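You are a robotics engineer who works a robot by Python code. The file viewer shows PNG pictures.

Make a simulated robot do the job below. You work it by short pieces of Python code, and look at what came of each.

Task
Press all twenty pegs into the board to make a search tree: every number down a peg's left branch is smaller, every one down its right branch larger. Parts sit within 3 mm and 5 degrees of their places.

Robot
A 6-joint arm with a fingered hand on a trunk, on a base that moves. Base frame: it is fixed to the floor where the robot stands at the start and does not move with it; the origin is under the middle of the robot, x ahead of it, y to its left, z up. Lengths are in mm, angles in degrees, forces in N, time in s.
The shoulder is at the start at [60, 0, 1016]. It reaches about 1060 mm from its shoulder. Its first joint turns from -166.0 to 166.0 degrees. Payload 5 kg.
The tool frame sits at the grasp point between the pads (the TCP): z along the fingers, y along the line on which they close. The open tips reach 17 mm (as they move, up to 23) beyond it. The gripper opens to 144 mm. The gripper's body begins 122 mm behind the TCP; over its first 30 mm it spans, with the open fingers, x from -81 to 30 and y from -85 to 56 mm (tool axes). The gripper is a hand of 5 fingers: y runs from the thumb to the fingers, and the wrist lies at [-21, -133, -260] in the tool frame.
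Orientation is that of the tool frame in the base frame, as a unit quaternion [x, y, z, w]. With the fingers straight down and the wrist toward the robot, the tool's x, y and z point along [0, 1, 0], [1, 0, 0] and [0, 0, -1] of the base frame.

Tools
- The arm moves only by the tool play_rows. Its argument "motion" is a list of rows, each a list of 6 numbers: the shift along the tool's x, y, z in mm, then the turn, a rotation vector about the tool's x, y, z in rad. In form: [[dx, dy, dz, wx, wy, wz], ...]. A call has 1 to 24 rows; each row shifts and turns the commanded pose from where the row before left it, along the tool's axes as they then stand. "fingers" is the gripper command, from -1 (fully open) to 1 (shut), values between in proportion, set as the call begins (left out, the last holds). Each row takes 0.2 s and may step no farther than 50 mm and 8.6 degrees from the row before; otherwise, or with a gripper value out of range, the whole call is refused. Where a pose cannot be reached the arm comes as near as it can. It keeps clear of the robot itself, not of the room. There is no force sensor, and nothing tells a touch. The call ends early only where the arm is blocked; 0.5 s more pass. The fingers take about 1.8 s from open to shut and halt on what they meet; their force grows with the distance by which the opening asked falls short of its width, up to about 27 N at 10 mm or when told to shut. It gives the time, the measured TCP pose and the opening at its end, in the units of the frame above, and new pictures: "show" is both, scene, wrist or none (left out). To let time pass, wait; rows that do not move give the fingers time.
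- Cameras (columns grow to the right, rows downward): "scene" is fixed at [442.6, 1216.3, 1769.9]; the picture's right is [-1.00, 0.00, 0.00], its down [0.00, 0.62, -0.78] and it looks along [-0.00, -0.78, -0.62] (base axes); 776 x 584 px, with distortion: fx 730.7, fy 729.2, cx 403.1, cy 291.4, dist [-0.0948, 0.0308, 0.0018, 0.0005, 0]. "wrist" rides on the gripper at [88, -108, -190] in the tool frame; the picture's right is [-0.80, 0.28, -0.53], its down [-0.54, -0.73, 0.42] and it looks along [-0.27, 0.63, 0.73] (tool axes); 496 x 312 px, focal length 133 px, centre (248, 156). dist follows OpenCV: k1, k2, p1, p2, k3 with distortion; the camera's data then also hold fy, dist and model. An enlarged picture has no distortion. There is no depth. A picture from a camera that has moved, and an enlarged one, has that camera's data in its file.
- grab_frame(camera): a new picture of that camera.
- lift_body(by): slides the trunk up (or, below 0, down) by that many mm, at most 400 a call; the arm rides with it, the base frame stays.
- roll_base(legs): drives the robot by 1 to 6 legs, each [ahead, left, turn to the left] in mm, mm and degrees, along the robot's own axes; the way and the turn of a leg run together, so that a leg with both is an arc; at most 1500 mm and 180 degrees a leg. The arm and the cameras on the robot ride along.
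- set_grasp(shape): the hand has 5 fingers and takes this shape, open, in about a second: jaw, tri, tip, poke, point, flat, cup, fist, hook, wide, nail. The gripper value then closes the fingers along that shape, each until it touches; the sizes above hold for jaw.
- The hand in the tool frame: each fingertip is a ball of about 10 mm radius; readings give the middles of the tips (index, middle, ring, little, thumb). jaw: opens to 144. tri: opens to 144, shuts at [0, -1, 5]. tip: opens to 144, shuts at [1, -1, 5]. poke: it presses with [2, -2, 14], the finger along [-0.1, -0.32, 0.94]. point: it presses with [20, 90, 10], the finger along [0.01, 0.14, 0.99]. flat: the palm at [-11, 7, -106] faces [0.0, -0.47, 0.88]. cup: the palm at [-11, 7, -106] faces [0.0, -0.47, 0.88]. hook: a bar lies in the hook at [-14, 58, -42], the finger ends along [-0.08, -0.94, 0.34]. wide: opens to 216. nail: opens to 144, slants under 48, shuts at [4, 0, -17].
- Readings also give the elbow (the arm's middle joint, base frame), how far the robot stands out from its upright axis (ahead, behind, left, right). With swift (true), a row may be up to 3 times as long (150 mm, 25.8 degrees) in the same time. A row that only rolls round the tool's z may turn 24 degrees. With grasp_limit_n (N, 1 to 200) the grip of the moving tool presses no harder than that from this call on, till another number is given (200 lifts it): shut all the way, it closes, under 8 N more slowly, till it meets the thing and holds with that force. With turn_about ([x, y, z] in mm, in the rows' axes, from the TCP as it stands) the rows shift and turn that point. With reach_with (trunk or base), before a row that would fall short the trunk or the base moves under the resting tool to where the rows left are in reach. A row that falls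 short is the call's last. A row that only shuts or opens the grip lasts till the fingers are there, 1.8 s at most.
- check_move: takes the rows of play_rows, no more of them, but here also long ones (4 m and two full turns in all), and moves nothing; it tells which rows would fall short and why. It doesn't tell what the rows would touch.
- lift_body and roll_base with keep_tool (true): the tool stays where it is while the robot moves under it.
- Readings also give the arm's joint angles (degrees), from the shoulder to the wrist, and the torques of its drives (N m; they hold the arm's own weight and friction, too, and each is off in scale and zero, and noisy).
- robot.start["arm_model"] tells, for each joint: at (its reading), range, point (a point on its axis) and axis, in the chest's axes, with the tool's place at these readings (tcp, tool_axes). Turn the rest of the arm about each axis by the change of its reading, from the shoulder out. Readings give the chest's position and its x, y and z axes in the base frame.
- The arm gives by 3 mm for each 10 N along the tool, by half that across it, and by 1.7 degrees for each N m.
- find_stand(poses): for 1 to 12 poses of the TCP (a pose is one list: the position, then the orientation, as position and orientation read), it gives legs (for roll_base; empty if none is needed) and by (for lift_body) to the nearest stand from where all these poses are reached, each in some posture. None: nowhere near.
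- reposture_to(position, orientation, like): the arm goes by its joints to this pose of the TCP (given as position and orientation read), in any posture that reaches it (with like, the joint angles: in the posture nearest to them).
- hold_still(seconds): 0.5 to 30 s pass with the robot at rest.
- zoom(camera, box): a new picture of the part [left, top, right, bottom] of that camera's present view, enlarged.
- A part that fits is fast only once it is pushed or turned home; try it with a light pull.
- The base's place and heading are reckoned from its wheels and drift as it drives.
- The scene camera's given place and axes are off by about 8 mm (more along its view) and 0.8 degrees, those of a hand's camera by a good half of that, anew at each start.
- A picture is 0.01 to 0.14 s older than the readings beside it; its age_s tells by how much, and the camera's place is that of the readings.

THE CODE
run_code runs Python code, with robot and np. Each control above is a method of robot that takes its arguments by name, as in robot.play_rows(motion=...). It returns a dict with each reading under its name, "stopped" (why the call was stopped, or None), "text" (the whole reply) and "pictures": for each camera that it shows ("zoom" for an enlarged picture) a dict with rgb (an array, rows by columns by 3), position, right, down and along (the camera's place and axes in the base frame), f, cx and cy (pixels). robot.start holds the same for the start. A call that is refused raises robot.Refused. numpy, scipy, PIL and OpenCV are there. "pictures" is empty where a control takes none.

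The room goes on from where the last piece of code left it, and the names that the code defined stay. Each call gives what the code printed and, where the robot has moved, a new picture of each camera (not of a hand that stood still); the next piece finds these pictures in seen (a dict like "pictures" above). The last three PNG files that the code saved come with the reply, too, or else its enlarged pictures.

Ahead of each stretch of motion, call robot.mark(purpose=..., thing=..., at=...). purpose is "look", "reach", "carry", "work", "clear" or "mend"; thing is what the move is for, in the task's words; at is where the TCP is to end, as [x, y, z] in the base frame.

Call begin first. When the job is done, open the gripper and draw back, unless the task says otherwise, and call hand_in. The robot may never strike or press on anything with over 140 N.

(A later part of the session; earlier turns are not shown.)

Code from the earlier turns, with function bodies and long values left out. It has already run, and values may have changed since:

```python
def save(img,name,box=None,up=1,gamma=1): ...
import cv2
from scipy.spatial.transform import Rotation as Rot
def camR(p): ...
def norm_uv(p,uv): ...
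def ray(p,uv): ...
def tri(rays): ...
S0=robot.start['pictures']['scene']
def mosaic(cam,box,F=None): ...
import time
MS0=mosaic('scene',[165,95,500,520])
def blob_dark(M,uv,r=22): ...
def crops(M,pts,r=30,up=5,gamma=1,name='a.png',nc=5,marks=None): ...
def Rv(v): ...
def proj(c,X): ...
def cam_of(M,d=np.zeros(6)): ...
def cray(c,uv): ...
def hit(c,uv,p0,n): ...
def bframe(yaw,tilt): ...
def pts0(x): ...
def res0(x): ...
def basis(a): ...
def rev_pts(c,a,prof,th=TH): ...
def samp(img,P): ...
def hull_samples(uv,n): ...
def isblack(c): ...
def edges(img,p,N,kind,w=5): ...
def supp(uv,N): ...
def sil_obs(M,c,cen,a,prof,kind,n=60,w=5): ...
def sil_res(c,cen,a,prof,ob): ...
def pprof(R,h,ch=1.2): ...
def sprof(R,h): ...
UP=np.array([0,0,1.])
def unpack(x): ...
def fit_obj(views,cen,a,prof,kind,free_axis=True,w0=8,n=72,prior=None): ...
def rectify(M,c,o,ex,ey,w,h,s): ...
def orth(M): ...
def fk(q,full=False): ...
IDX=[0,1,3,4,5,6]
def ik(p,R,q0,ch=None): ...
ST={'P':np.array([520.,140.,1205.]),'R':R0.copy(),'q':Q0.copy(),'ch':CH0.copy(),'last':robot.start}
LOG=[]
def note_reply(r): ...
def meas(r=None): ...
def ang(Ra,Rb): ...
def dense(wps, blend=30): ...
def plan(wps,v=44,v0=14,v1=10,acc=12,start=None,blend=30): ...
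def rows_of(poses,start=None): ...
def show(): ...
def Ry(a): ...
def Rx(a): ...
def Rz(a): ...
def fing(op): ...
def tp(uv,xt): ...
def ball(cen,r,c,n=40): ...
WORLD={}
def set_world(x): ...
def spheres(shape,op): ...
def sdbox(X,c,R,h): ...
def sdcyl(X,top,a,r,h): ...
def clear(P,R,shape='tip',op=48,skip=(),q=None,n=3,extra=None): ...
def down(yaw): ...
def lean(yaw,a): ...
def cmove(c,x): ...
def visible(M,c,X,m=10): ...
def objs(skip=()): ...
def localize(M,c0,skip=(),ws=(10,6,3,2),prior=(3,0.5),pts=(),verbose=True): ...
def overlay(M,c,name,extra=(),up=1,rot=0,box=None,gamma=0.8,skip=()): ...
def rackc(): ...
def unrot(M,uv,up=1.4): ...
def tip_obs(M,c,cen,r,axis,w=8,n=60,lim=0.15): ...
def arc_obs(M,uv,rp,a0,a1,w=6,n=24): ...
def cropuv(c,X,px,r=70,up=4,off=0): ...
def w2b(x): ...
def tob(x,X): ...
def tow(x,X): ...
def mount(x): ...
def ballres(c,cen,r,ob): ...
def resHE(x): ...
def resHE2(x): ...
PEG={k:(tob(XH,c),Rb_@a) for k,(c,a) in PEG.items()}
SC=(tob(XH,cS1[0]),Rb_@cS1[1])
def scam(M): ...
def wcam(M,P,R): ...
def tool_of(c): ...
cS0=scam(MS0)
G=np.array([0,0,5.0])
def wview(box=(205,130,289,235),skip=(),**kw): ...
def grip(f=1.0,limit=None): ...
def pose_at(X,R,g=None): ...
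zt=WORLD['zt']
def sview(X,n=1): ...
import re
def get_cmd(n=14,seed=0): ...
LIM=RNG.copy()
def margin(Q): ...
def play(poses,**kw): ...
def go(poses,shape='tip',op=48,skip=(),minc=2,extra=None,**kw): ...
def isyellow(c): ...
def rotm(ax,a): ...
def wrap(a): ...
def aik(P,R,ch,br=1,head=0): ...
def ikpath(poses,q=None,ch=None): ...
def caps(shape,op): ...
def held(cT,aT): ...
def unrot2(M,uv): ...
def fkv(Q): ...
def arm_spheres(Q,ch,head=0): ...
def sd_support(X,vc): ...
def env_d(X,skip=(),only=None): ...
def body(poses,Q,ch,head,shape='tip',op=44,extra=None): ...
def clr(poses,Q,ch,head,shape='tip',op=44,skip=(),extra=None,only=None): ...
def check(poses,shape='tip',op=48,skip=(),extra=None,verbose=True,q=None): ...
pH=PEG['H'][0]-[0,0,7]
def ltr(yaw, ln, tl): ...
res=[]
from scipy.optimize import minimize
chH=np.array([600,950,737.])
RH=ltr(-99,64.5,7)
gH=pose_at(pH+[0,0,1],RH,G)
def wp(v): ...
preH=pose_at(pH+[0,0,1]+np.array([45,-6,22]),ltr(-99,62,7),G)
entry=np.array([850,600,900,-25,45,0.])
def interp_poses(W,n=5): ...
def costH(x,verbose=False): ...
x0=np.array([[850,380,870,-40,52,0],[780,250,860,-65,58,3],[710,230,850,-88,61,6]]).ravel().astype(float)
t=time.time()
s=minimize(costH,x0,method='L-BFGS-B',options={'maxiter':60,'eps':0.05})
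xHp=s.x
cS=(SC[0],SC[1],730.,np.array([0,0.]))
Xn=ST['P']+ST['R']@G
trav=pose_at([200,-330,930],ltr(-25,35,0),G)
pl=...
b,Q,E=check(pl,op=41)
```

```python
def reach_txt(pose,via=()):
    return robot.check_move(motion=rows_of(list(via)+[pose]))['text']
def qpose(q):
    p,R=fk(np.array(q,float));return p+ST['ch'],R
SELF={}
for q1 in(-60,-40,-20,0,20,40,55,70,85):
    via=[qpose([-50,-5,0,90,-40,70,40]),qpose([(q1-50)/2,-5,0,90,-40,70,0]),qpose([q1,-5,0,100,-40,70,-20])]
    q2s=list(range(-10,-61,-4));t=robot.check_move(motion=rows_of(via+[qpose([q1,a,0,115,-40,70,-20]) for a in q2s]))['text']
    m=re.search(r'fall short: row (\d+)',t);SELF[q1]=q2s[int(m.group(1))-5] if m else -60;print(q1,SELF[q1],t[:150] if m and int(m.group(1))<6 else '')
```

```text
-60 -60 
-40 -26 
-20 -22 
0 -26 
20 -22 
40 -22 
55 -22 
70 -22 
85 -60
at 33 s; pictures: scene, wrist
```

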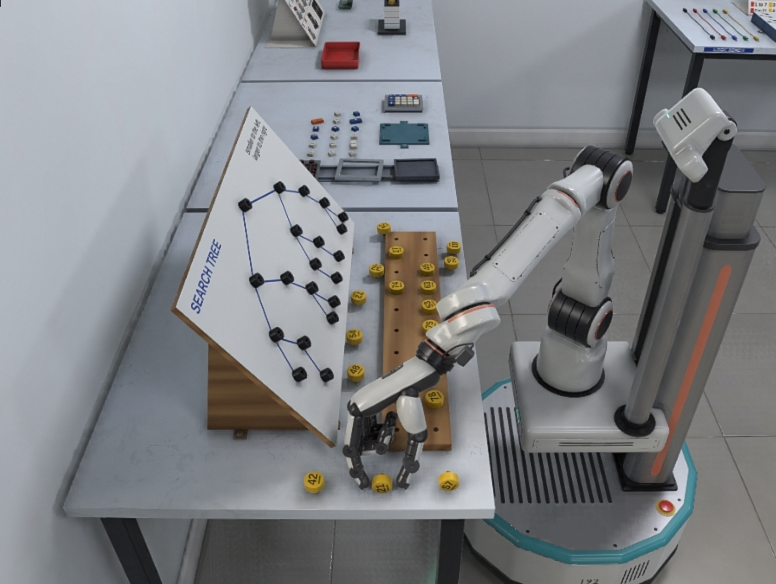

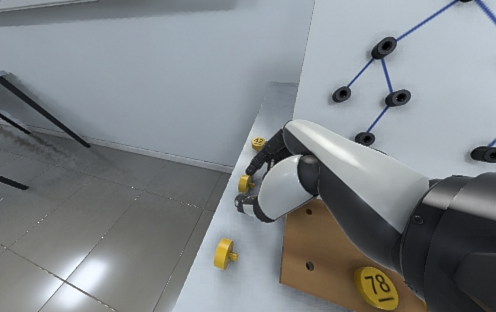

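```python
LIM[1,0]=-21
for yb in(980,1010):
  ch=np.array([600,yb,737.]);print(yb,aik(*gH,ch)[0].round());res=[]
  for yaw in range(-70,-9,10):
    for ln in(0,15,30,45):
      for y in(520,550,580):
        for z in(880,920):
          ps=pose_at([820,y,z],ltr(yaw,ln,0),G);q=aik(*ps,ch)
          if q[0,1]<-17: continue
          sw=[(ps[0]-[dx,0,0],ps[1]) for dx in range(0,450,30)];b=clr(sw,None,None,0,op=44)
          res.append((b[0][0],yaw,ln,y,z,q[0,IDX].round().tolist(),b[0][1:3]))
  res.sort(key=lambda t:-t[0])
  for r in res[:10]:print(r)
```

```text
980 [ 73.  42.   0.  54. -94.  92. -16.]
(43.0, -10, 15, 550, 880, [84.0, -14.0, 102.0, 10.0, 83.0, -109.0], ('board', 'l2'))
(42.8, -10, 15, 550, 920, [84.0, -13.0, 96.0, 7.0, 89.0, -108.0], ('board', 'l3'))
(41.7, -10, 0, 580, 880, [86.0, -8.0, 96.0, 5.0, 100.0, -109.0], ('board', 'palm'))
(41.5, -10, 0, 580, 920, [86.0, -7.0, 89.0, 2.0, 106.0, -108.0], ('board', 'palm'))
(39.2, -20, 15, 550, 880, [81.0, -17.0, 105.0, 7.0, 75.0, -94.0], ('board', 'l2'))
(38.9, -20, 15, 550, 920, [81.0, -16.0, 98.0, 4.0, 81.0, -93.0], ('board', 'l2'))
(37.7, -20, 0, 580, 880, [86.0, -12.0, 100.0, 7.0, 92.0, -97.0], ('board', 'palm'))
(37.4, -20, 0, 580, 920, [86.0, -11.0, 93.0, 4.0, 98.0, -96.0], ('board', 'palm'))
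(36.2, -30, 0, 580, 880, [84.0, -15.0, 103.0, 6.0, 85.0, -84.0], ('board', 'palm'))
(35.8, -30, 0, 580, 920, [84.0, -14.0, 96.0, 3.0, 91.0, -83.0], ('board', 'palm'))
1010 [ 74.  50.   0.  41. -93.  94. -22.]
(72.7, -10, 15, 580, 920, [84.0, -13.0, 96.0, 7.0, 89.0, -108.0], ('board', 'l2'))
(68.9, -20, 15, 580, 920, [81.0, -16.0, 98.0, 4.0, 81.0, -93.0], ('board', 'l2'))
(60.0, -10, 15, 580, 880, [84.0, -14.0, 102.0, 10.0, 83.0, -109.0], ('p42', 'itip'))
(56.6, -20, 15, 580, 880, [81.0, -17.0, 105.0, 7.0, 75.0, -94.0], ('p42', 'itip'))
(43.0, -10, 15, 550, 880, [85.0, -9.0, 98.0, 10.0, 83.0, -109.0], ('board', 'l2'))
(42.8, -10, 15, 550, 920, [85.0, -8.0, 91.0, 7.0, 89.0, -108.0], ('board', 'l3'))
(41.7, -10, 0, 580, 880, [87.0, -3.0, 91.0, 5.0, 100.0, -109.0], ('board', 'palm'))
(41.6, -60, 30, 550, 920, [56.0, -16.0, 101.0, -50.0, 69.0, -18.0], ('wall', 'cam'))
(41.5, -10, 0, 580, 920, [87.0, -2.0, 84.0, 2.0, 107.0, -109.0], ('board', 'palm'))
(39.2, -20, 15, 550, 880, [82.0, -12.0, 101.0, 8.0, 75.0, -95.0], ('board', 'l2'))
at 33 s; pictures: none, as the robot has not moved
```

```python
trav=pose_at([210,-440,930],ltr(-22,14,0),G)
pl=plan([pose_at(Xn+[0,-4,40],lean(0,-33),G)+(25,),pose_at([520,330,960],lean(8,-10),G)+(160,),pose_at([555,-50,985],lean(-5,0),G)+(190,),pose_at([420,-380,965],lean(-18,8),G)+(150,),trav],v=49,v0=8,v1=16)
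b,Q,E=check(pl,op=41);print(margin(Q))
sub=[pl[i] for i in sorted(set(list(range(0,len(pl),2))+[len(pl)-1]))];t=robot.check_move(motion=rows_of(sub))['text'];print(t[:200])
if 'every row' in t and margin(Q)>1:
    robot.mark(purpose='reach',thing='peg under the board',at=trav[0].tolist())
    go(pl,op=41);show()
```

```text
28 rows dq 11.6 qmin [-50. -14.  84. -30.  32. -92.] qmax [ 83.  -1. 106.   3.  83.  68.] [(5.6, 'p21', 'itip', 0), (14.5, 'table', 'itip', 0), (20.0, 'rack', 'l2', 0), (30.3, 'board', 'r2', 0), (36.9, 'p57', 'tmid', 0)]
7.2753652313049315
every row is in reach
fingertips at the last pose, as now bent (base frame): [[239.0, -451.0, 929.0], [209.0, -434.0, 1007.0], [196.0, -449.0, 1021.0], [189.0, -462.0, 1034.0], [182.0, -429.0, 931.0]]
28 rows dq 11.6 qmin [-50. -14.  84. -30.  32. -92.] qmax [ 83.  -1. 106.   3.  83.  68.] [(5.6, 'p21', 'itip', 0), (14.5, 'table', 'itip', 0), (20.0, 'rack', 'l2', 0), (30.3, 'board', 'r2', 0), (36.9, 'p57', 'tmid', 0)]
t 40.5 cmd [ 210.45 -438.88  934.85] meas-cmd [0.45 0.38 0.05] rot [0.05 0.18 0.13] open 41.3 q [82.8, -13.9, 0.0, 94.8, 3.1, 83.7, -92.4] ch [-0.0, 0.6, 736.1]
 tips [[1.1, 30.7, 5.0], [-11.9, -4.5, -66.7], [-35.3, -10.3, -79.0], [-51.6, -12.1, -87.4], [-0.2, -31.3, 4.0]]
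at 41 s; pictures: scene, wrist
```

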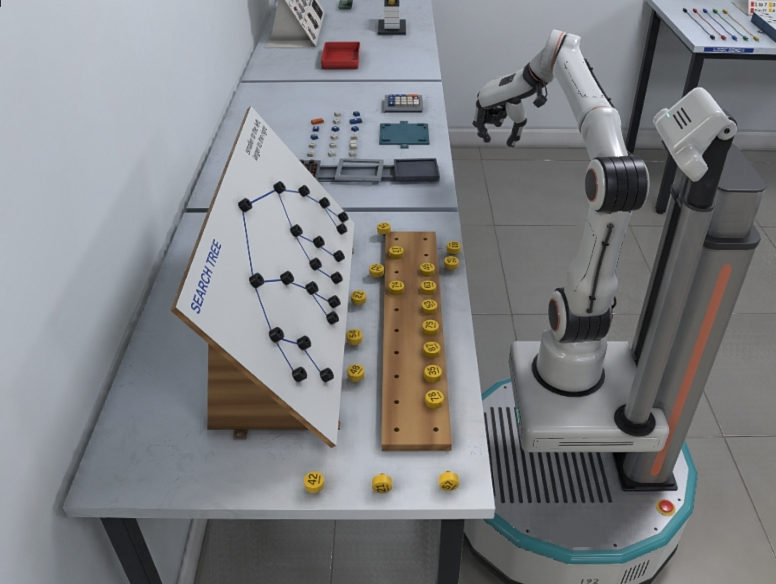

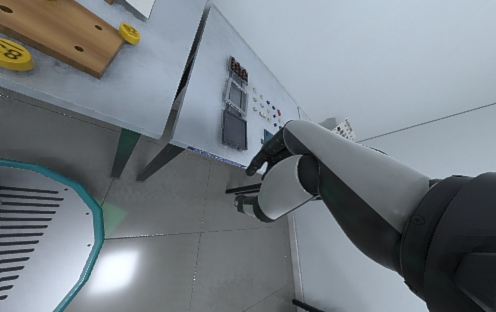

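```python
rel=(ST['P']-ST['ch']*[1,1,0],ST['R'].copy())
robot.mark(purpose='reach',thing='peg under the board',at=[380,560,935])
r=robot.roll_base(legs=[[-40,620,0],[210,380,0]]);note_reply(r);print(r['text'])
Pc,Rc=get_cmd();ST['P'],ST['R']=Pc,Rc;show()
```

```text
time_s: 46.3
position: [377.9, 550.4, 934.0]
orientation: [0.821, 0.558, -0.102, 0.067]
opening: 41.3
shape: tip
fingertips: [[1.1, 30.7, 5.0], [-11.9, -4.5, -66.7], [-35.3, -10.3, -79.0], [-51.6, -12.1, -87.4], [-0.2, -31.3, 4.0]]
joint angles: [82.8, -13.9, 0.0, 94.9, 3.0, 83.6, -92.4]
joint torques: [-0.7, -13.62, 0.5, -17.79, 1.91, -0.33, 0.17]
elbow: [223.1, 1033.8, 1089.5]
trunk travel left (down, up): [-146.0, 444.0]
robot x, y, heading: [162.6, 988.5, 0.6]
stands out: [319.0, 319.0, 319.0, 507.0]
chest position: [166.2, 987.4, 736.8]
chest axes: [[1.0, 0.0046, 0.0003], [-0.0046, 1.0, 0.0005], [-0.0003, -0.0005, 1.0]]
get_cmd n 70 rms 0.4207314491233137
t 46.3 cmd [378.3  550.62 934.5 ] meas-cmd [-0.4  -0.22 -0.5 ] rot [ 0.05  0.04 -0.01] open 41.3 q [82.8, -13.9, 0.0, 94.9, 3.0, 83.6, -92.4] ch [166.2, 987.4, 736.8]
 tips [[1.1, 30.7, 5.0], [-11.9, -4.5, -66.7], [-35.3, -10.3, -79.0], [-51.6, -12.1, -87.4], [-0.2, -31.3, 4.0]]
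at 46 s; pictures: scene, wrist
```

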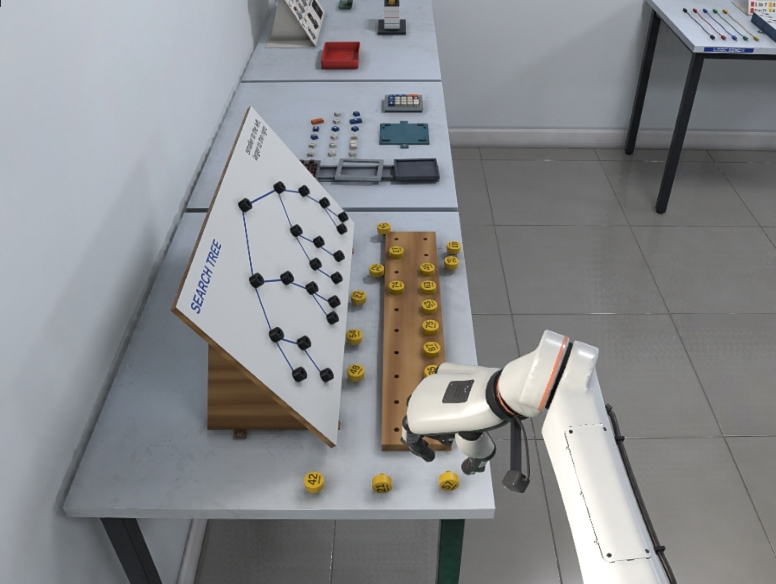

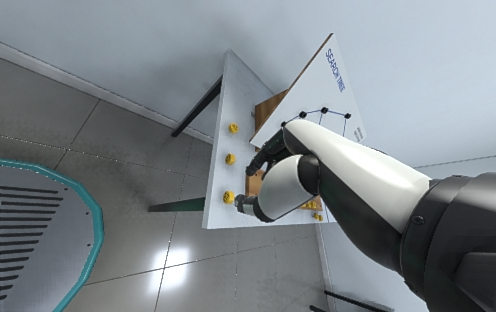

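```python
ODO={'t':np.zeros(3),'R':np.eye(3)}
def raw(r=None):
    r=r or ST['last'];return np.array(r['position']),Rot.from_quat(r['orientation']).as_matrix()
def meas(r=None):
    p,R=raw(r);return ODO['R']@p+ODO['t'],ODO['R']@R
def note_reply(r):
    ST['last']=r;ST['q']=np.array(r['joint angles']);ST['ch']=ODO['R']@np.array(r['chest position'])+ODO['t']
    ax=ODO['R']@np.array(r['chest axes'])[0];ST['head']=float(np.degrees(np.arctan2(ax[1],ax[0])))
    LOG.append((ST['P'].copy(),ST['R'].copy(),{k:v for k,v in r.items() if k not in('pictures','text')}))
def sync():
    P,R=get_cmd();ST['P'],ST['R']=ODO['R']@P+ODO['t'],ODO['R']@R;note_reply(ST['last'])
def set_odo(Pa,Ra):
    p,R=raw();D=Ra@R.T;yaw=np.degrees(np.arctan2(D[1,0]-D[0,1],D[0,0]+D[1,1]));ODO['R']=Rz(yaw);t=Pa-ODO['R']@p;print('odo yaw',yaw,'shift',Pa-p);t[2]=0;ODO['t']=t;sync()
M=mosaic('wrist',(200,25,365,230));c=wcam(M,*meas());overlay(M,c,'a.png')
c,OB=localize(M,c,skip=('pH',),ws=(25,15,8,4,2),prior=(15,1));overlay(M,c,'b.png');Pa,Ra=tool_of(c);print(Pa-meas()[0],np.degrees(Rot.from_matrix(Ra@meas()[1].T).as_rotvec()),OB.keys())
```

```text
loc [-6.46 -5.92 -3.92  0.03  0.09  0.16] sd [0.14 0.12 0.12 0.01 0.02 0.01] med 0.21 n 356 12
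[ 3.71  8.76 -0.25] [-0.01 -0.15 -0.1 ] dict_keys(['s0', 'sL', 'sLL', 'sLLL', 'p42', 'p83', 'p24', 'p45', 'p63', 'p53', 'p57', 'p21'])
at 46 s; pictures: a.png, b.png
```

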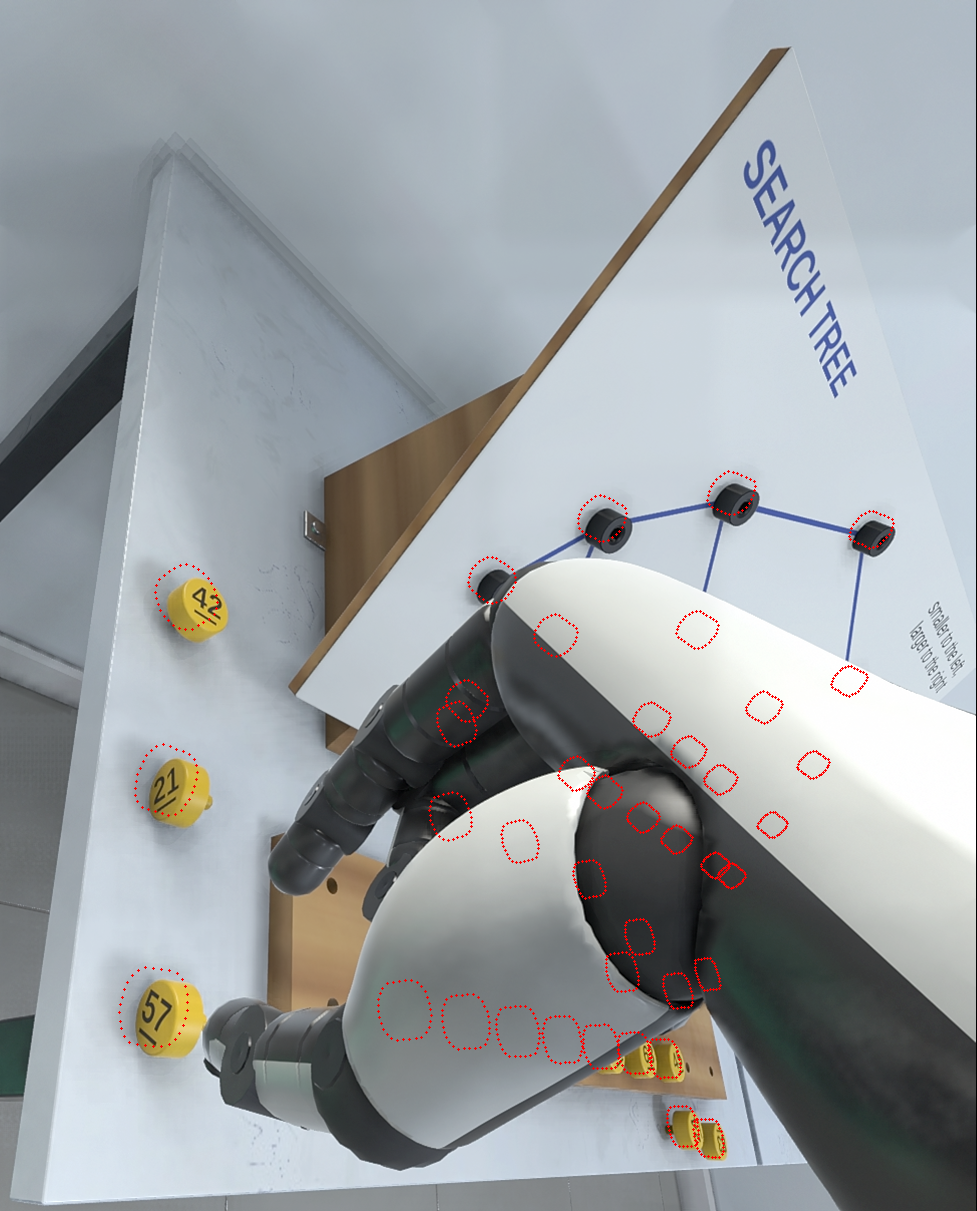

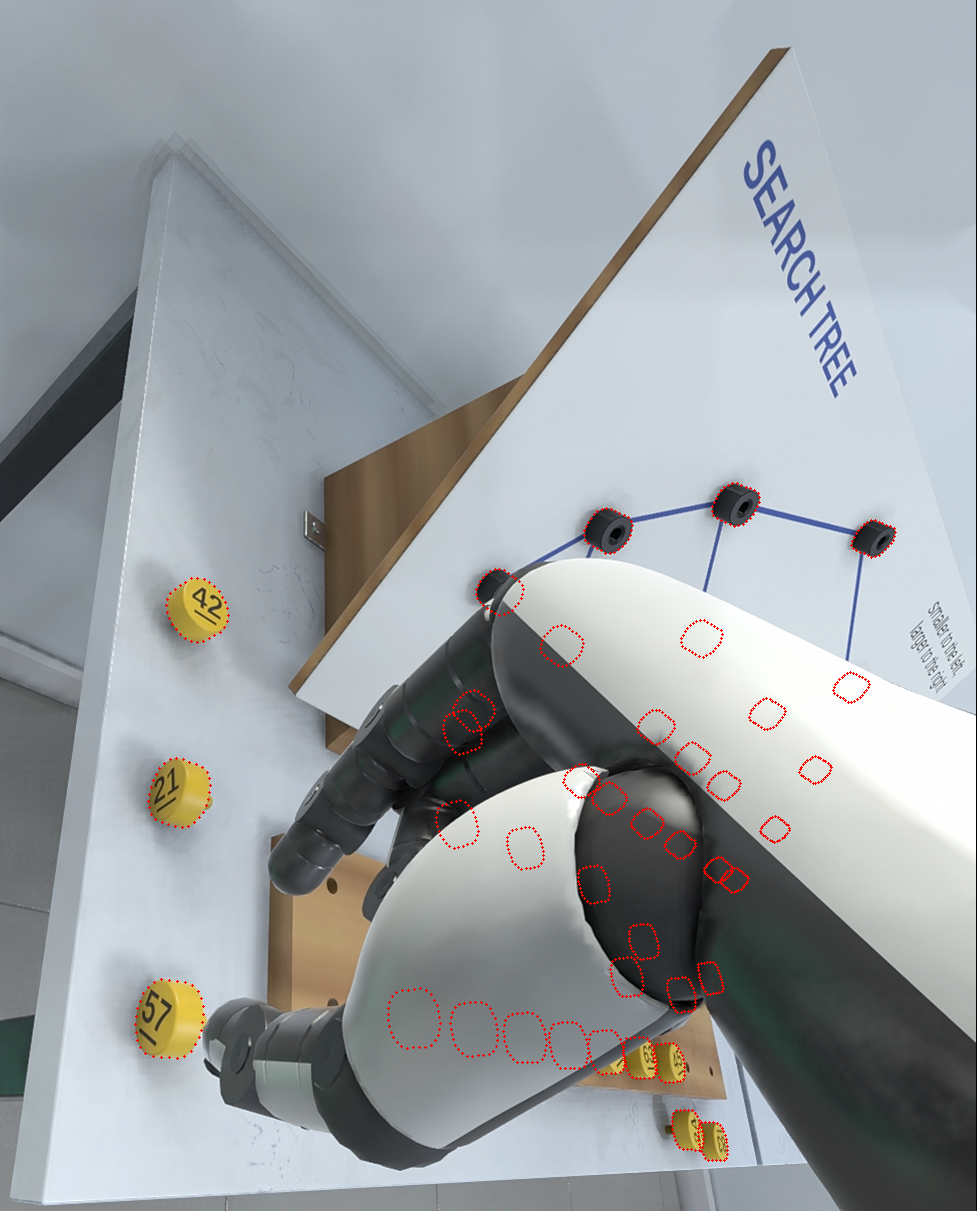

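```python
set_odo(Pa,Ra);show();print(ST['ch'],ST['head'])
dv=np.array([592,1005,0])-ST['ch']*[1,1,0];sw=[(ST['P']+dv*t,ST['R']) for t in np.linspace(0,1,20)];print(clr(sw,None,None,0,op=42)[:4])
leg=Rz(-ST['head'])@dv;print(leg)
robot.mark(purpose='reach',thing='peg under the board',at=(ST['P']+dv).tolist())
r=robot.roll_base(legs=[[float(leg[0]),float(leg[1]),0]]);note_reply(r);print(r['stopped']);sync();show();print(ST['ch'],ST['head'])
```

```text
odo yaw -0.10445447169091404 shift [ 3.71  8.76 -0.25]
get_cmd n 70 rms 0.4207314491233137
t 46.3 cmd [382.   559.39 934.5 ] meas-cmd [-0.4  -0.22 -0.5 ] rot [ 0.05  0.04 -0.01] open 41.3 q [82.8, -13.9, 0.0, 94.9, 3.0, 83.6, -92.4] ch [166.2, 987.4, 736.8]
 tips [[1.1, 30.7, 5.0], [-11.9, -4.5, -66.7], [-35.3, -10.3, -79.0], [-51.6, -12.1, -87.4], [-0.2, -31.3, 4.0]]
[170.7  996.55 736.8 ] 0.159104255112201
[(51.1, 'board', 'l2', 13), (91.8, 'p21', 'itip', 3), (95.5, 'p42', 'itip', 8), (99.1, 'p57', 'itip', 0)]
[421.32   7.28   0.  ]
None
get_cmd n 70 rms 0.3927391439202432
t 48.9 cmd [796.15 565.68 934.71] meas-cmd [-0.43 -0.77 -0.91] rot [-0.03 -0.14 -0.07] open 41.3 q [82.8, -13.9, 0.0, 94.8, 3.0, 83.7, -92.4] ch [580.2, 995.1, 735.1]
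 tips [[1.1, 30.7, 5.0], [-11.9, -4.5, -66.7], [-35.3, -10.3, -79.0], [-51.6, -12.1, -87.4], [-0.2, -31.3, 4.0]]
[ 584.72 1003.49  735.1 ] -0.012781302697699786
at 49 s; pictures: scene, wrist
```

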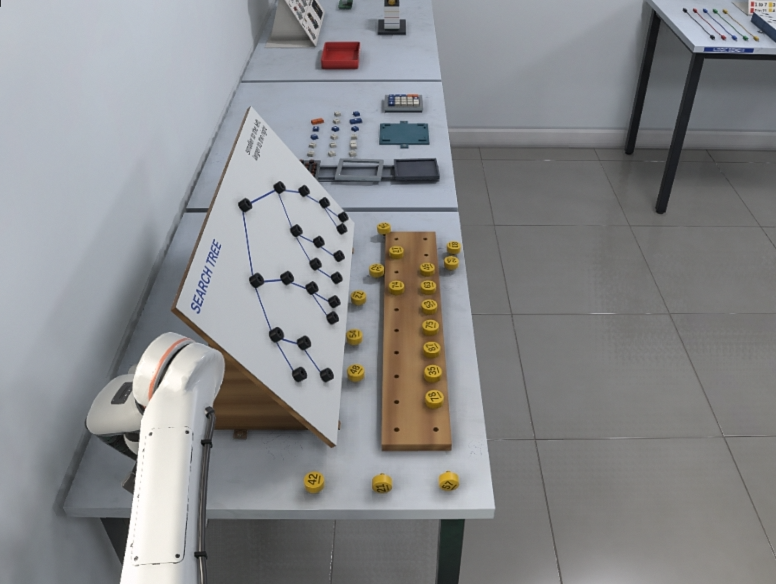

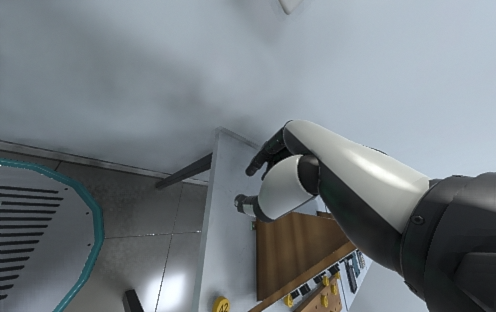

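```python
M=mosaic('wrist',(195,110,380,312));c=wcam(M,*meas())
c,OB=localize(M,c,skip=('pH',),ws=(20,12,8,4,2),prior=(8,0.3));Pa,Ra=tool_of(c);print(Pa-meas()[0],np.degrees(Rot.from_matrix(Ra@meas()[1].T).as_rotvec()),OB.keys())
ro,Rr=WORLD['rack'];bo=WORLD['bo'];Bm=WORLD['B']
def seg(a,b,n=25): return np.array([np.array(a)+(np.array(b)-np.array(a))*t for t in np.linspace(0,1,n)])
def outline_pts():
    L=[]
    for y in(269.5,251.5,-251.5,-269.5):
        V=[bo*[1,1,0]+Rr@[a,y,b] for a,b in((0,799.5),(231,799.5),(183,1068))]
        L+=[seg(V[i],V[(i+1)%3]) for i in range(3)]
    for n in(0,-12):
        V=[bo+Bm@[a,b,n] for a,b in((-330,0),(330,0),(330,360),(-330,360))];L+=[seg(V[i],V[(i+1)%4],40) for i in range(4)]
    V=[ro*[1,1,0]+Rr@[a,b,zt] for a,b in((-119,432),(557,432),(557,-432),(-119,-432))];L+=[seg(V[i],V[(i+1)%4],40) for i in range(3)]
    return np.vstack(L)
def vis_pts(c,X): Y=(X-c[0])@c[1];return proj(c,X[Y[:,2]>30])
overlay(M,c,'b.png',extra=[vis_pts(c,outline_pts())])
```

```text
loc [-0.13 -3.23  0.01  0.13 -0.07 -0.05] sd [0.07 0.13 0.11 0.01 0.01 0.01] med 0.2 n 285 13
[3.45 1.36 0.68] [ 0.05 -0.04  0.14] dict_keys(['sLL', 'sLR', 'sLLL', 'sLLR', 'sLLRL', 'sLRRR', 'sRL', 'p92', 'p27', 'p32', 'p74', 'p48', 'p42'])
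at 49 s; pictures: b.png
```

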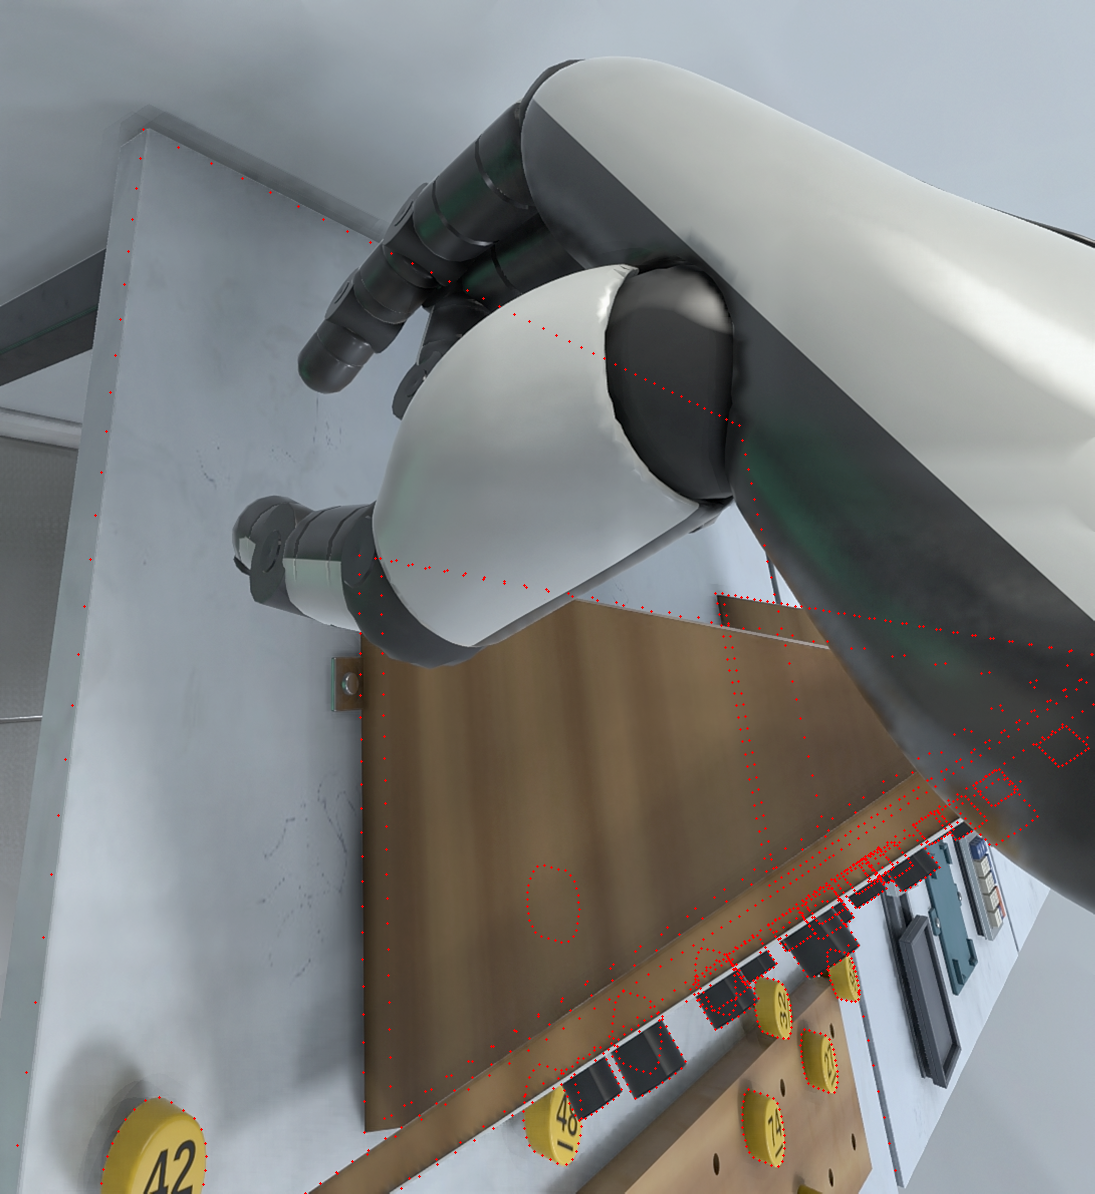

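```python
set_odo(Pa,Ra);chH=ST['ch'].copy();cur=(ST['P'].copy(),ST['R'].copy())
def costH(x,verbose=False):
    W=[cur]+[wp(v) for v in x.reshape(-1,6)]+[preH];ps=interp_poses(W)
    Q=aik(np.array([p[0] for p in ps]),np.array([p[1] for p in ps]),chH);X,rad,N=body(ps,Q,chH,0,op=46)
    D=env_d(X.reshape(-1,3),only='big');dm=np.stack([(v.reshape(X.shape[:2])-rad).min(1) for v in D.values()])
    L=sum(np.sqrt(np.sum((a[0]-b[0])**2)+(4*ang(a[1],b[1]))**2) for a,b in zip(W[:-1],W[1:]))
    if verbose: print(dm.round(),Q[:,IDX].round(),L)
    return (np.maximum(0,40-dm)**2).sum()/20+L/8+np.maximum(0,5-np.minimum(Q-LIM[:,0],LIM[:,1]-Q)[:,IDX]).sum()
x0=np.array([[850,400,905,-45,30,0],[810,265,890,-58,46,-2],[716,231,870,-77,52,0]]).ravel().astype(float)
s=minimize(costH,x0,method='L-BFGS-B',options={'maxiter':80,'eps':0.05});xHp=s.x;print(s.fun,xHp.reshape(-1,6));costH(xHp,True)
WH=[wp(v) for v in xHp.reshape(-1,6)]
pl=plan([WH[0]+(60,),WH[1]],v=34,v0=10,v1=10,acc=8);check(pl,op=46)
```

```text
odo yaw 0.0364594550683634 shift [7.17 9.37 0.68]
get_cmd n 70 rms 0.3927391439202432
155.57092149805436 [[857.45 396.69 910.16 -42.53  28.75  -1.6 ]
 [816.47 272.93 890.24 -55.37  45.01  -1.43]
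 [709.89 235.4  871.69 -77.57  50.72   1.41]]
[[116. 112. 108. 104. 100.  96.  92.  88.  84.  80.  76.  73.  69.  65.  61.  54.  47.  41.  34.  28.]
 [ 64.  53.  47.  45.  53.  48.  47.  42.  40.  43.  40.  39.  39.  40.  40.  45.  42.  39.  36.  32.]
 [109.  91.  79.  70.  61.  48.  40.  38.  39.  50.  44.  40.  39.  44.  40.  44.  49.  55.  60.  66.]
 [104.  88.  72.  56.  39.  42.  44.  47.  45.  38.  40.  43.  46.  49.  54.  47.  41.  36.  33.  33.]] [[ 79. -11.  93.   1.  76. -84.]
 [ 76.  -8.  92.  -3.  69. -75.]
 [ 73.  -5.  89.  -8.  63. -66.]
 [ 70.  -1.  87. -14.  58. -56.]
 [ 67.   4.  83. -22.  55. -46.]
 [ 67.   6.  81. -27.  53. -41.]
 [ 66.   9.  79. -34.  52. -36.]
 [ 66.  13.  77. -40.  51. -31.]
 [ 66.  16.  74. -47.  51. -26.]
 [ 66.  20.  70. -53.  52. -22.]
 [ 66.  22.  68. -58.  55. -20.]
 [ 67.  25.  65. -62.  59. -18.]
 [ 68.  28.  62. -65.  63. -17.]
 [ 69.  31.  58. -69.  68. -17.]
 [ 70.  35.  53. -72.  72. -17.]
 [ 69.  38.  49. -77.  78. -19.]
 [ 69.  42.  44. -81.  85. -21.]
 [ 69.  47.  38. -85.  91. -24.]
 [ 69.  53.  29. -90.  98. -29.]
 [ 70.  64. -50. -97. 108. -40.]] 623.1612727395852
12 rows dq 8.9 qmin [ 66. -13.  70. -53.  51. -90.] qmax [ 82.  20.  94.   2.  82. -22.] [(38.3, 'wall', 'cam', 11), (38.5, 'suppL', 'ttip', 8), (39.8, 'board', 'wr', 9), (79.7, 'table', 'ttip', 11), (129.0, 'sL', 'l2', 11)]
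at 49 s; pictures: scene, wrist
```

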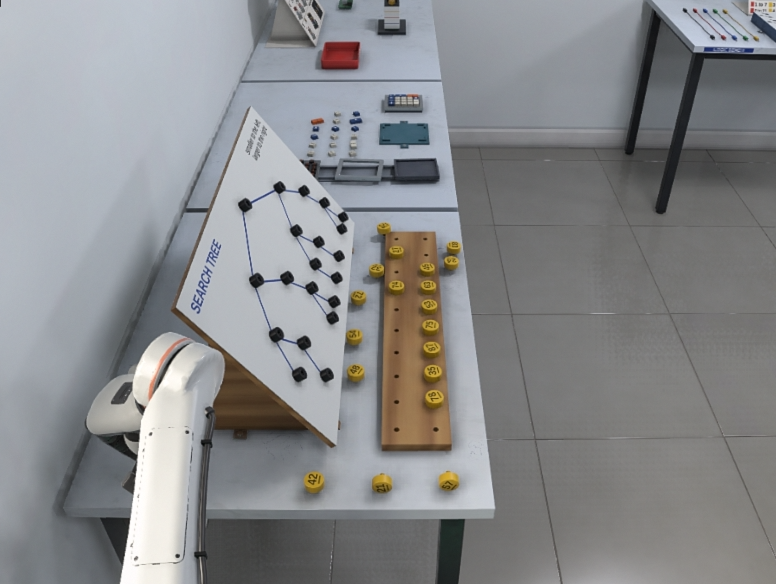

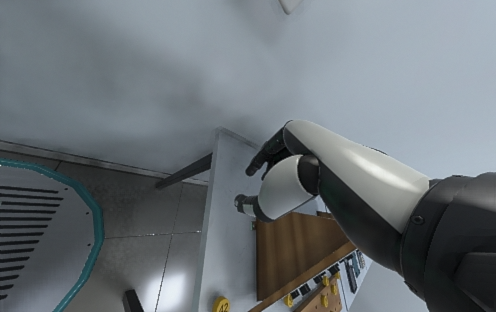

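```python
for yaw,ln,tl in((-99,64.5,7),(-97,64,7),(-95,64,7)):
    g=pose_at(pH+[0,0,1],ltr(yaw,ln,tl),G);q=aik(*g,chH);print(q.round(),clr([g],q,chH,0,skip=('pH',),op=46)[:5])
RH=ltr(-97,64,7);gH=pose_at(pH+[0,0,1],RH,G)
for dv,o in(([28,-3,14],(-94,61,6)),([24,-3,18],(-94,60,6)),([30,-3,12],(-92,60,6))):
    g=pose_at(pH+[0,0,1]+np.array(dv),ltr(*o),G);q=aik(*g,chH);print(dv,q.round(),clr([g],q,chH,0,op=46)[:5])
preH=pose_at(pH+[0,0,1]+np.array([28,-3,14]),ltr(-94,61,6),G)
def costH(x,verbose=False):
    W=[cur]+[wp(v) for v in x.reshape(-1,6)]+[preH];ps=interp_poses(W)
    Q=aik(np.array([p[0] for p in ps]),np.array([p[1] for p in ps]),chH);X,rad,N=body(ps,Q,chH,0,op=46)
    D=env_d(X.reshape(-1,3),only='big');dm=np.stack([(v.reshape(X.shape[:2])-rad).min(1) for v in D.values()])
    L=sum(np.sqrt(np.sum((a[0]-b[0])**2)+(4*ang(a[1],b[1]))**2) for a,b in zip(W[:-1],W[1:]))
    if verbose: print(dm.round(),Q[:,3].round(),L)
    return (np.maximum(0,40-dm)**2).sum()/20+L/8+np.maximum(0,32-Q[:,3]).sum()
s=minimize(costH,xHp,method='L-BFGS-B',options={'maxiter':60,'eps':0.05});xHp=s.x;print(s.fun,xHp.reshape(-1,6));costH(xHp,True)
WH=[wp(v) for v in xHp.reshape(-1,6)]
pl=plan([WH[0]+(60,),WH[1]+(40,),WH[2]],v=34,v0=10,v1=10,acc=8);check(pl,op=46);print(robot.check_move(motion=rows_of(pl+[preH,gH]))['text'])
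```

```text
[[ 72.  49.   0.  42. -94.  95. -22.]] [(5.5, 'table', 'itip', 0), (11.5, 'board', 'l2', 0), (24.0, 'suppL', 'fore', 0), (37.6, 'sLRR', 'l3', 0), (39.4, 'sLR', 'l3', 0)]
[[ 73.  47.   0.  46. -92.  92. -20.]] [(5.5, 'table', 'itip', 0), (12.1, 'board', 'l2', 0), (23.8, 'suppL', 'fore', 0), (38.9, 'sLRR', 'l3', 0), (39.4, 'sLR', 'l3', 0)]
[[ 73.  44.   0.  50. -91.  88. -18.]] [(5.5, 'table', 'itip', 0), (13.4, 'board', 'l2', 0), (20.6, 'suppL', 'wrist', 0), (40.6, 'sLR', 'l3', 0), (40.7, 'sLRR', 'l2', 0)]
[28, -3, 14] [[ 71.  45.   0.  45. -89.  91. -20.]] [(19.4, 'pH', 'itip', 0), (20.1, 'table', 'itip', 0), (23.9, 'board', 'l2', 0), (36.0, 'suppL', 'wrist', 0), (42.1, 'sLR', 'l3', 0)]
[24, -3, 18] [[ 72.  45.   0.  44. -88.  90. -21.]] [(16.8, 'board', 'l2', 0), (18.1, 'pH', 'itip', 0), (24.1, 'table', 'itip', 0), (32.4, 'suppL', 'wrist', 0), (34.7, 'sLR', 'l3', 0)]
[30, -3, 12] [[ 71.  43.   0.  49. -87.  87. -18.]] [(18.1, 'table', 'itip', 0), (19.8, 'pH', 'ttip', 0), (26.4, 'board', 'l2', 0), (30.3, 'suppL', 'wrist', 0), (44.3, 'sLR', 'l3', 0)]
113.45630706158754 [[849.28 383.74 917.14 -44.08  33.06  -0.52]
 [824.49 296.8  911.31 -53.47  43.68  -2.29]
 [782.   247.61 903.47 -62.98  47.99  -2.37]]
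[[117. 114. 112. 109. 107. 106. 105. 103. 102. 100.  99.  97.  96.  94.  92.  80.  64.  49.  35.  20.]
 [ 63.  51.  45.  45.  55.  52.  51.  51.  51.  49.  45.  42.  40.  39.  39.  46.  54.  50.  38.  24.]
 [107.  88.  75.  59.  51.  45.  40.  39.  40.  42.  42.  44.  46.  50.  52.  42.  40.  41.  35.  36.]
 [104.  88.  72.  56.  40.  41.  43.  45.  46.  41.  40.  40.  39.  39.  39.  39.  40.  43.  49.  58.]] [93. 91. 89. 85. 81. 80. 79. 77. 75. 73. 71. 69. 67. 65. 63. 61. 58. 55. 51. 45.] 614.9377658635394
13 rows dq 9.3 qmin [ 65. -13.  63. -62.  52. -90.] qmax [ 82.  25.  94.   2.  81. -18.] [(39.0, 'board', 'wr', 11), (39.4, 'wall', 'cam', 11), (40.2, 'suppL', 'tmid', 8), (92.3, 'table', 'ttip', 12), (97.1, 'sL', 'l2', 12)]
every row is in reach
fingertips at the last pose, as now bent (base frame): [[604.0, 214.0, 815.0], [666.0, 237.0, 862.0], [667.0, 238.0, 888.0], [667.0, 238.0, 908.0], [611.0, 274.0, 824.0]]
at 49 s; pictures: scene, wrist
```

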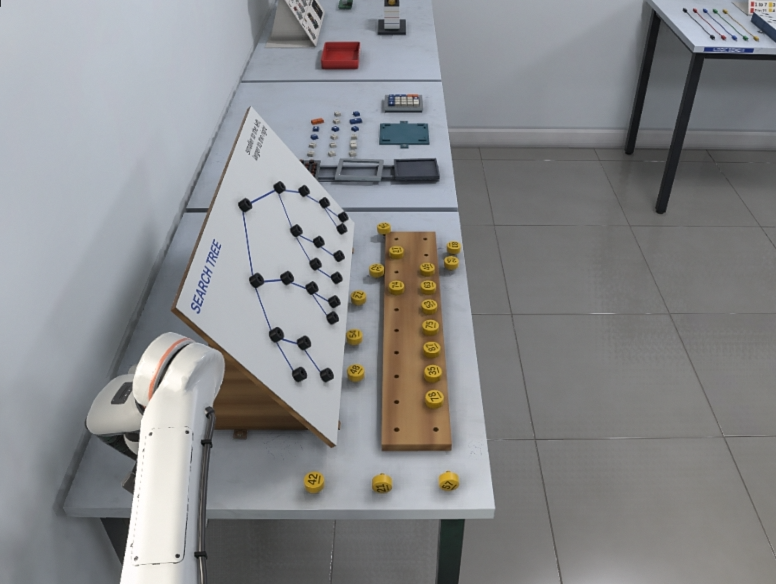

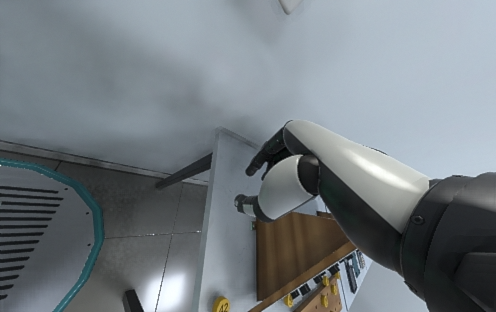

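```python
robot.mark(purpose='reach',thing='peg under the board',at=WH[2][0].tolist())
go(pl,op=46,fingers=fing(50));show()
M=mosaic('wrist',(170,110,380,312));c=wcam(M,*meas())
overlay(M,c,'b.png',extra=[vis_pts(c,outline_pts())],rot=1,up=1.2)
```

```text
13 rows dq 9.3 qmin [ 65. -13.  63. -62.  52. -90.] qmax [ 82.  25.  94.   2.  81. -18.] [(39.0, 'board', 'wr', 11), (39.4, 'wall', 'cam', 11), (40.2, 'suppL', 'tmid', 8), (92.3, 'table', 'ttip', 12), (97.1, 'sL', 'l2', 12)]
t 52.8 cmd [785.25 249.42 906.81] meas-cmd [ 0.62 -0.75 -0.41] rot [ 0.07 -0.13 -0.26] open 50.0 q [67.1, 25.4, 0.0, 62.5, -61.6, 58.4, -18.5] ch [581.1, 994.5, 736.0]
 tips [[-0.2, 35.0, 6.5], [-11.9, -4.5, -66.7], [-35.3, -10.3, -79.0], [-51.6, -12.1, -87.4], [0.3, -37.0, 4.1]]
at 53 s; pictures: scene, wrist, b.png
```

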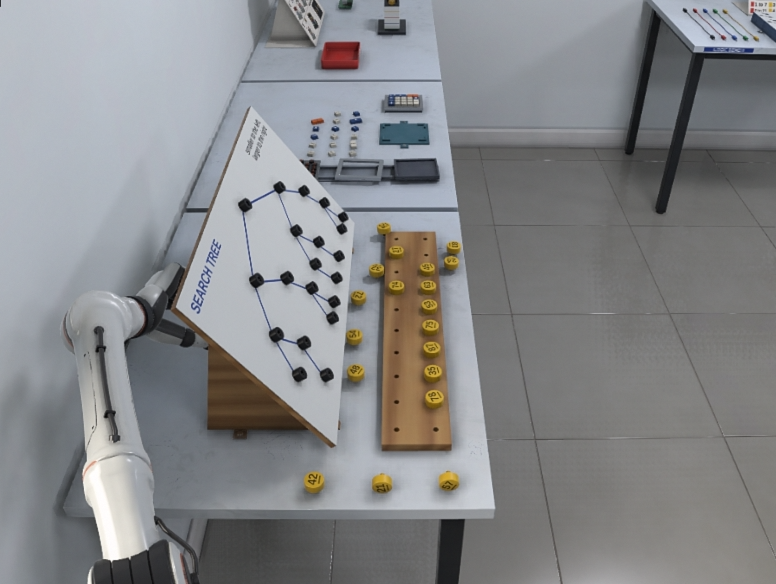

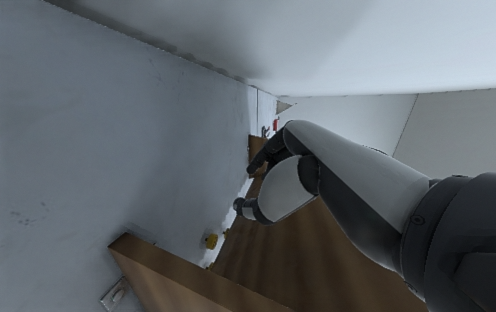

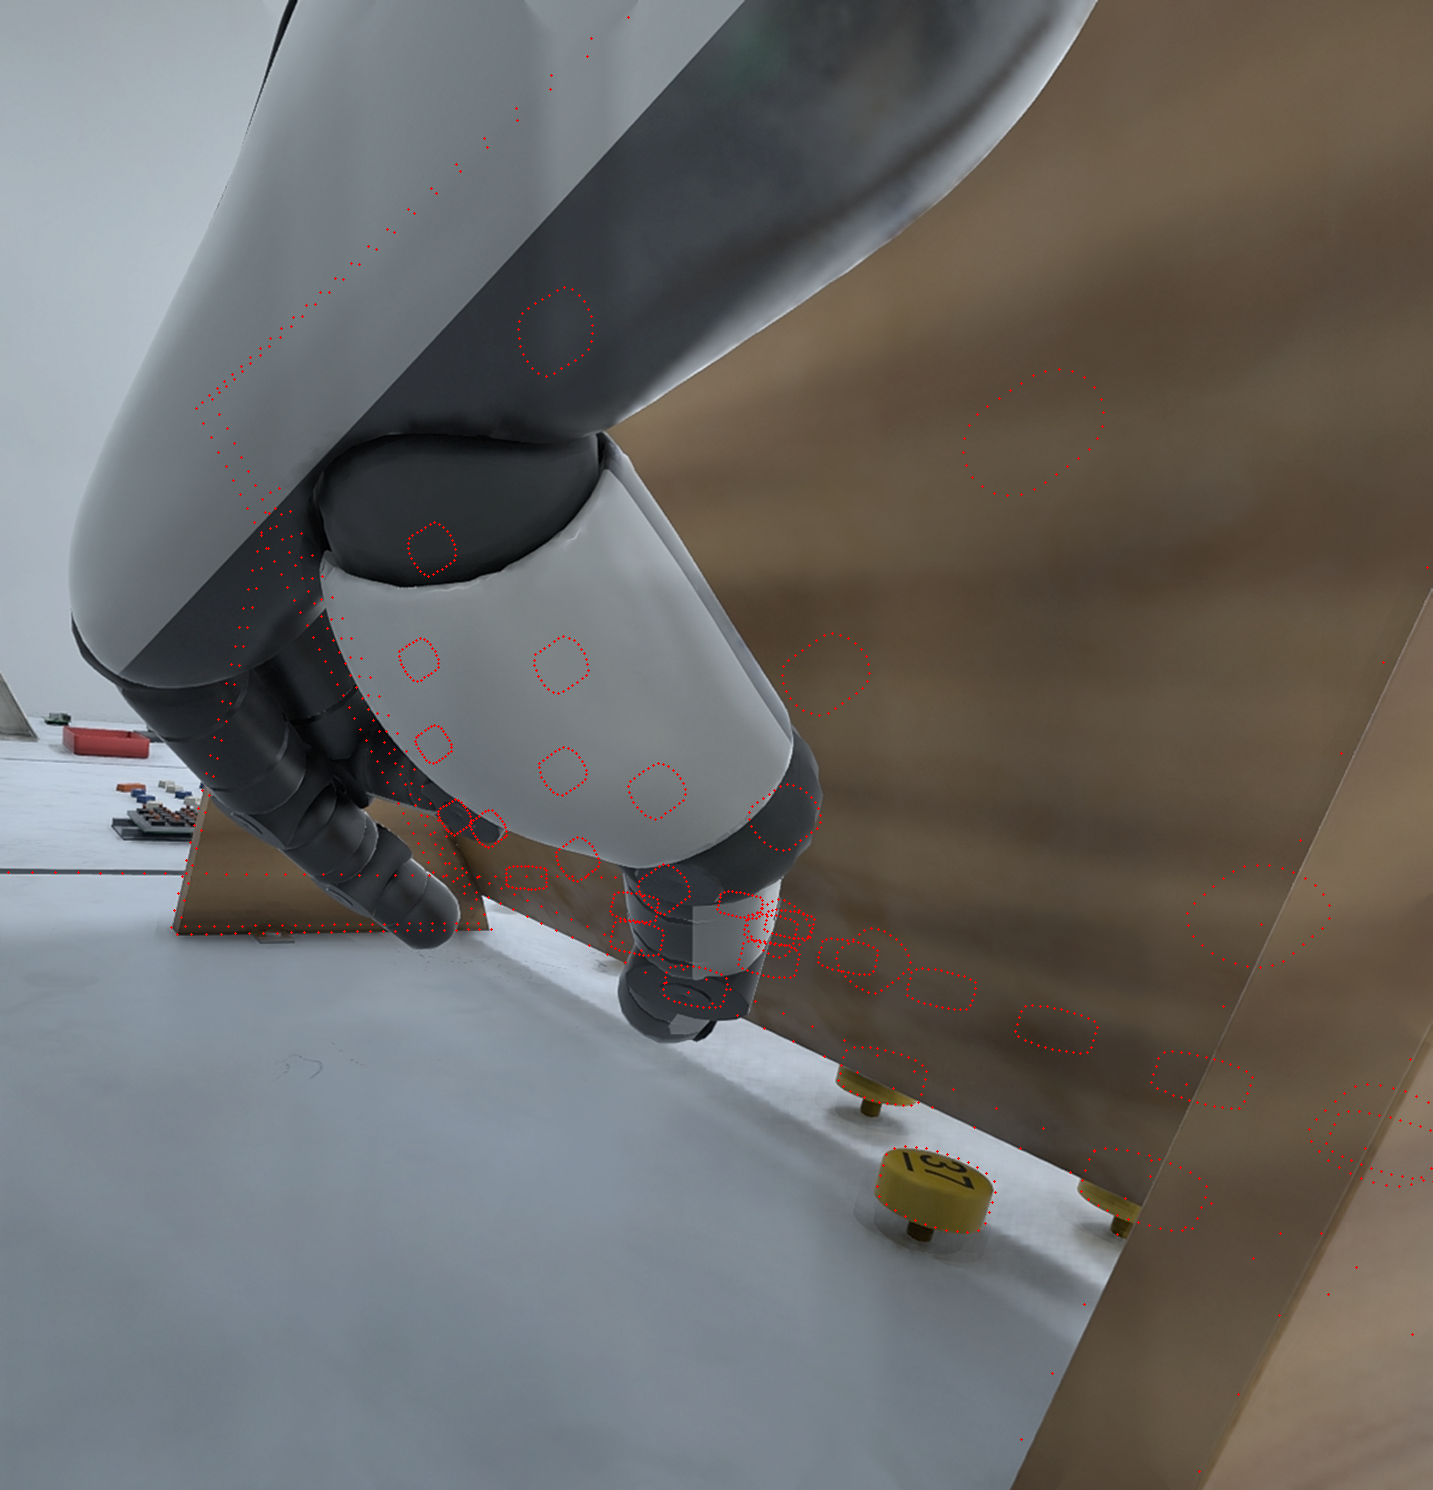

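```python
c,OB=localize(M,c,ws=(5,3,2),prior=(1.5,0.2));print(OB.keys());MH=(M,c)
def face(M,c,cen,a,ref,s=6,R=16):
    ey=np.array(ref,float)-a*(np.array(ref)@a);ey/=np.linalg.norm(ey);ex=np.cross(ey,a)
    return rectify(M,c,cen-R*ex+R*ey,ex,-ey,2*R,2*R,s),ex,ey
def text_up(M,c,cen,a,ref,s=8):
    im,ex,ey=face(M,c,cen,a,ref,s);g=im[...,0].astype(np.float32);yy,xx=np.mgrid[:g.shape[0],:g.shape[1]];x=(xx/s-16);y=-(yy/s-16);rr=np.hypot(x,y)
    bg=np.percentile(g[rr<13],80);dk=((bg-g)/bg).clip(0,1)*(rr<14.3);best=[]
    def score(t):
        u=x*np.cos(t)+y*np.sin(t);v=-x*np.sin(t)+y*np.cos(t);out=-9
        for v0 in np.arange(-11,-7.4,0.25):
            w=np.exp(-(v-v0)**2/0.5)-0.5*np.exp(-(abs(v-v0)-1.7)**2/0.5);out=max(out,(dk*w*(abs(u)<7)).sum())
        return out
    ts=np.radians(np.arange(0,360,4));t=ts[np.argmax([score(t) for t in ts])];ts=t+np.radians(np.arange(-4,4.1,0.5));sc=np.array([score(t) for t in ts]);k=np.argmax(sc);t=ts[k]
    if 2<=k<=len(ts)-3: pf=np.polyfit(ts[k-2:k+3]-t,sc[k-2:k+3],2);t=t-np.clip(pf[1]/(2*pf[0]),-0.01,0.01)
    return -ex*np.sin(t)+ey*np.cos(t)
PEG['37']=PEG.pop('H');TUP={};ims=[]
Ms,csx=sview([430,518,zt+16])
for k,(cen,a) in PEG.items():
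    if k=='37': v=MH
    elif k in('21','57'): v=(Ms,csx)
    else: v=(MS0,cS0)
    ref=[1,0,0];TUP[k]=text_up(*v,cen,a,ref);im=face(*v,cen,a,TUP[k])[0].copy();cv2.putText(im,k,(2,16),0,0.6,(255,0,0),2);ims.append(im)
    print(k,TUP[k],round(np.degrees(np.arctan2(TUP[k][1],TUP[k][0])),1))
save(np.vstack([np.hstack(ims[i:i+5]) for i in range(0,20,5)]),'a.png',gamma=0.8)
```

```text
loc [ 2.03 -0.35 -0.79 -0.12 -0.1   0.19] sd [0.8  0.73 0.82 0.08 0.07 0.13] med 0.2 n 71 3
dict_keys(['p54', 'p48', 'pH'])
92 [0.8  0.6  0.01] 36.7
27 [0.98 0.19 0.  ] 11.2
32 [0.31 0.95 0.  ] 71.9
74 [1.   0.07 0.  ] 3.8
72 [-0.97  0.24 -0.  ] 166.3
54 [1.   0.05 0.  ] 3.0
48 [ 0.91 -0.42  0.  ] -24.9
42 [ 1.   -0.06  0.  ] -3.2
83 [-1.    0.02 -0.  ] 179.0
24 [-0.13  0.99 -0.  ] 97.7
45 [0.95 0.31 0.  ] 18.1
63 [1.   0.07 0.  ] 4.0
53 [0.9  0.44 0.  ] 26.0
75 [ 0.99 -0.11  0.  ] -6.0
87 [0.92 0.39 0.  ] 23.1
35 [0.99 0.16 0.  ] 9.1
78 [0.92 0.4  0.  ] 23.5
57 [0.9  0.05 0.44] 2.9
21 [ 0.99  0.01 -0.15] 0.8
37 [-0.7   0.72 -0.  ] 134.3
at 53 s; pictures: a.png
```

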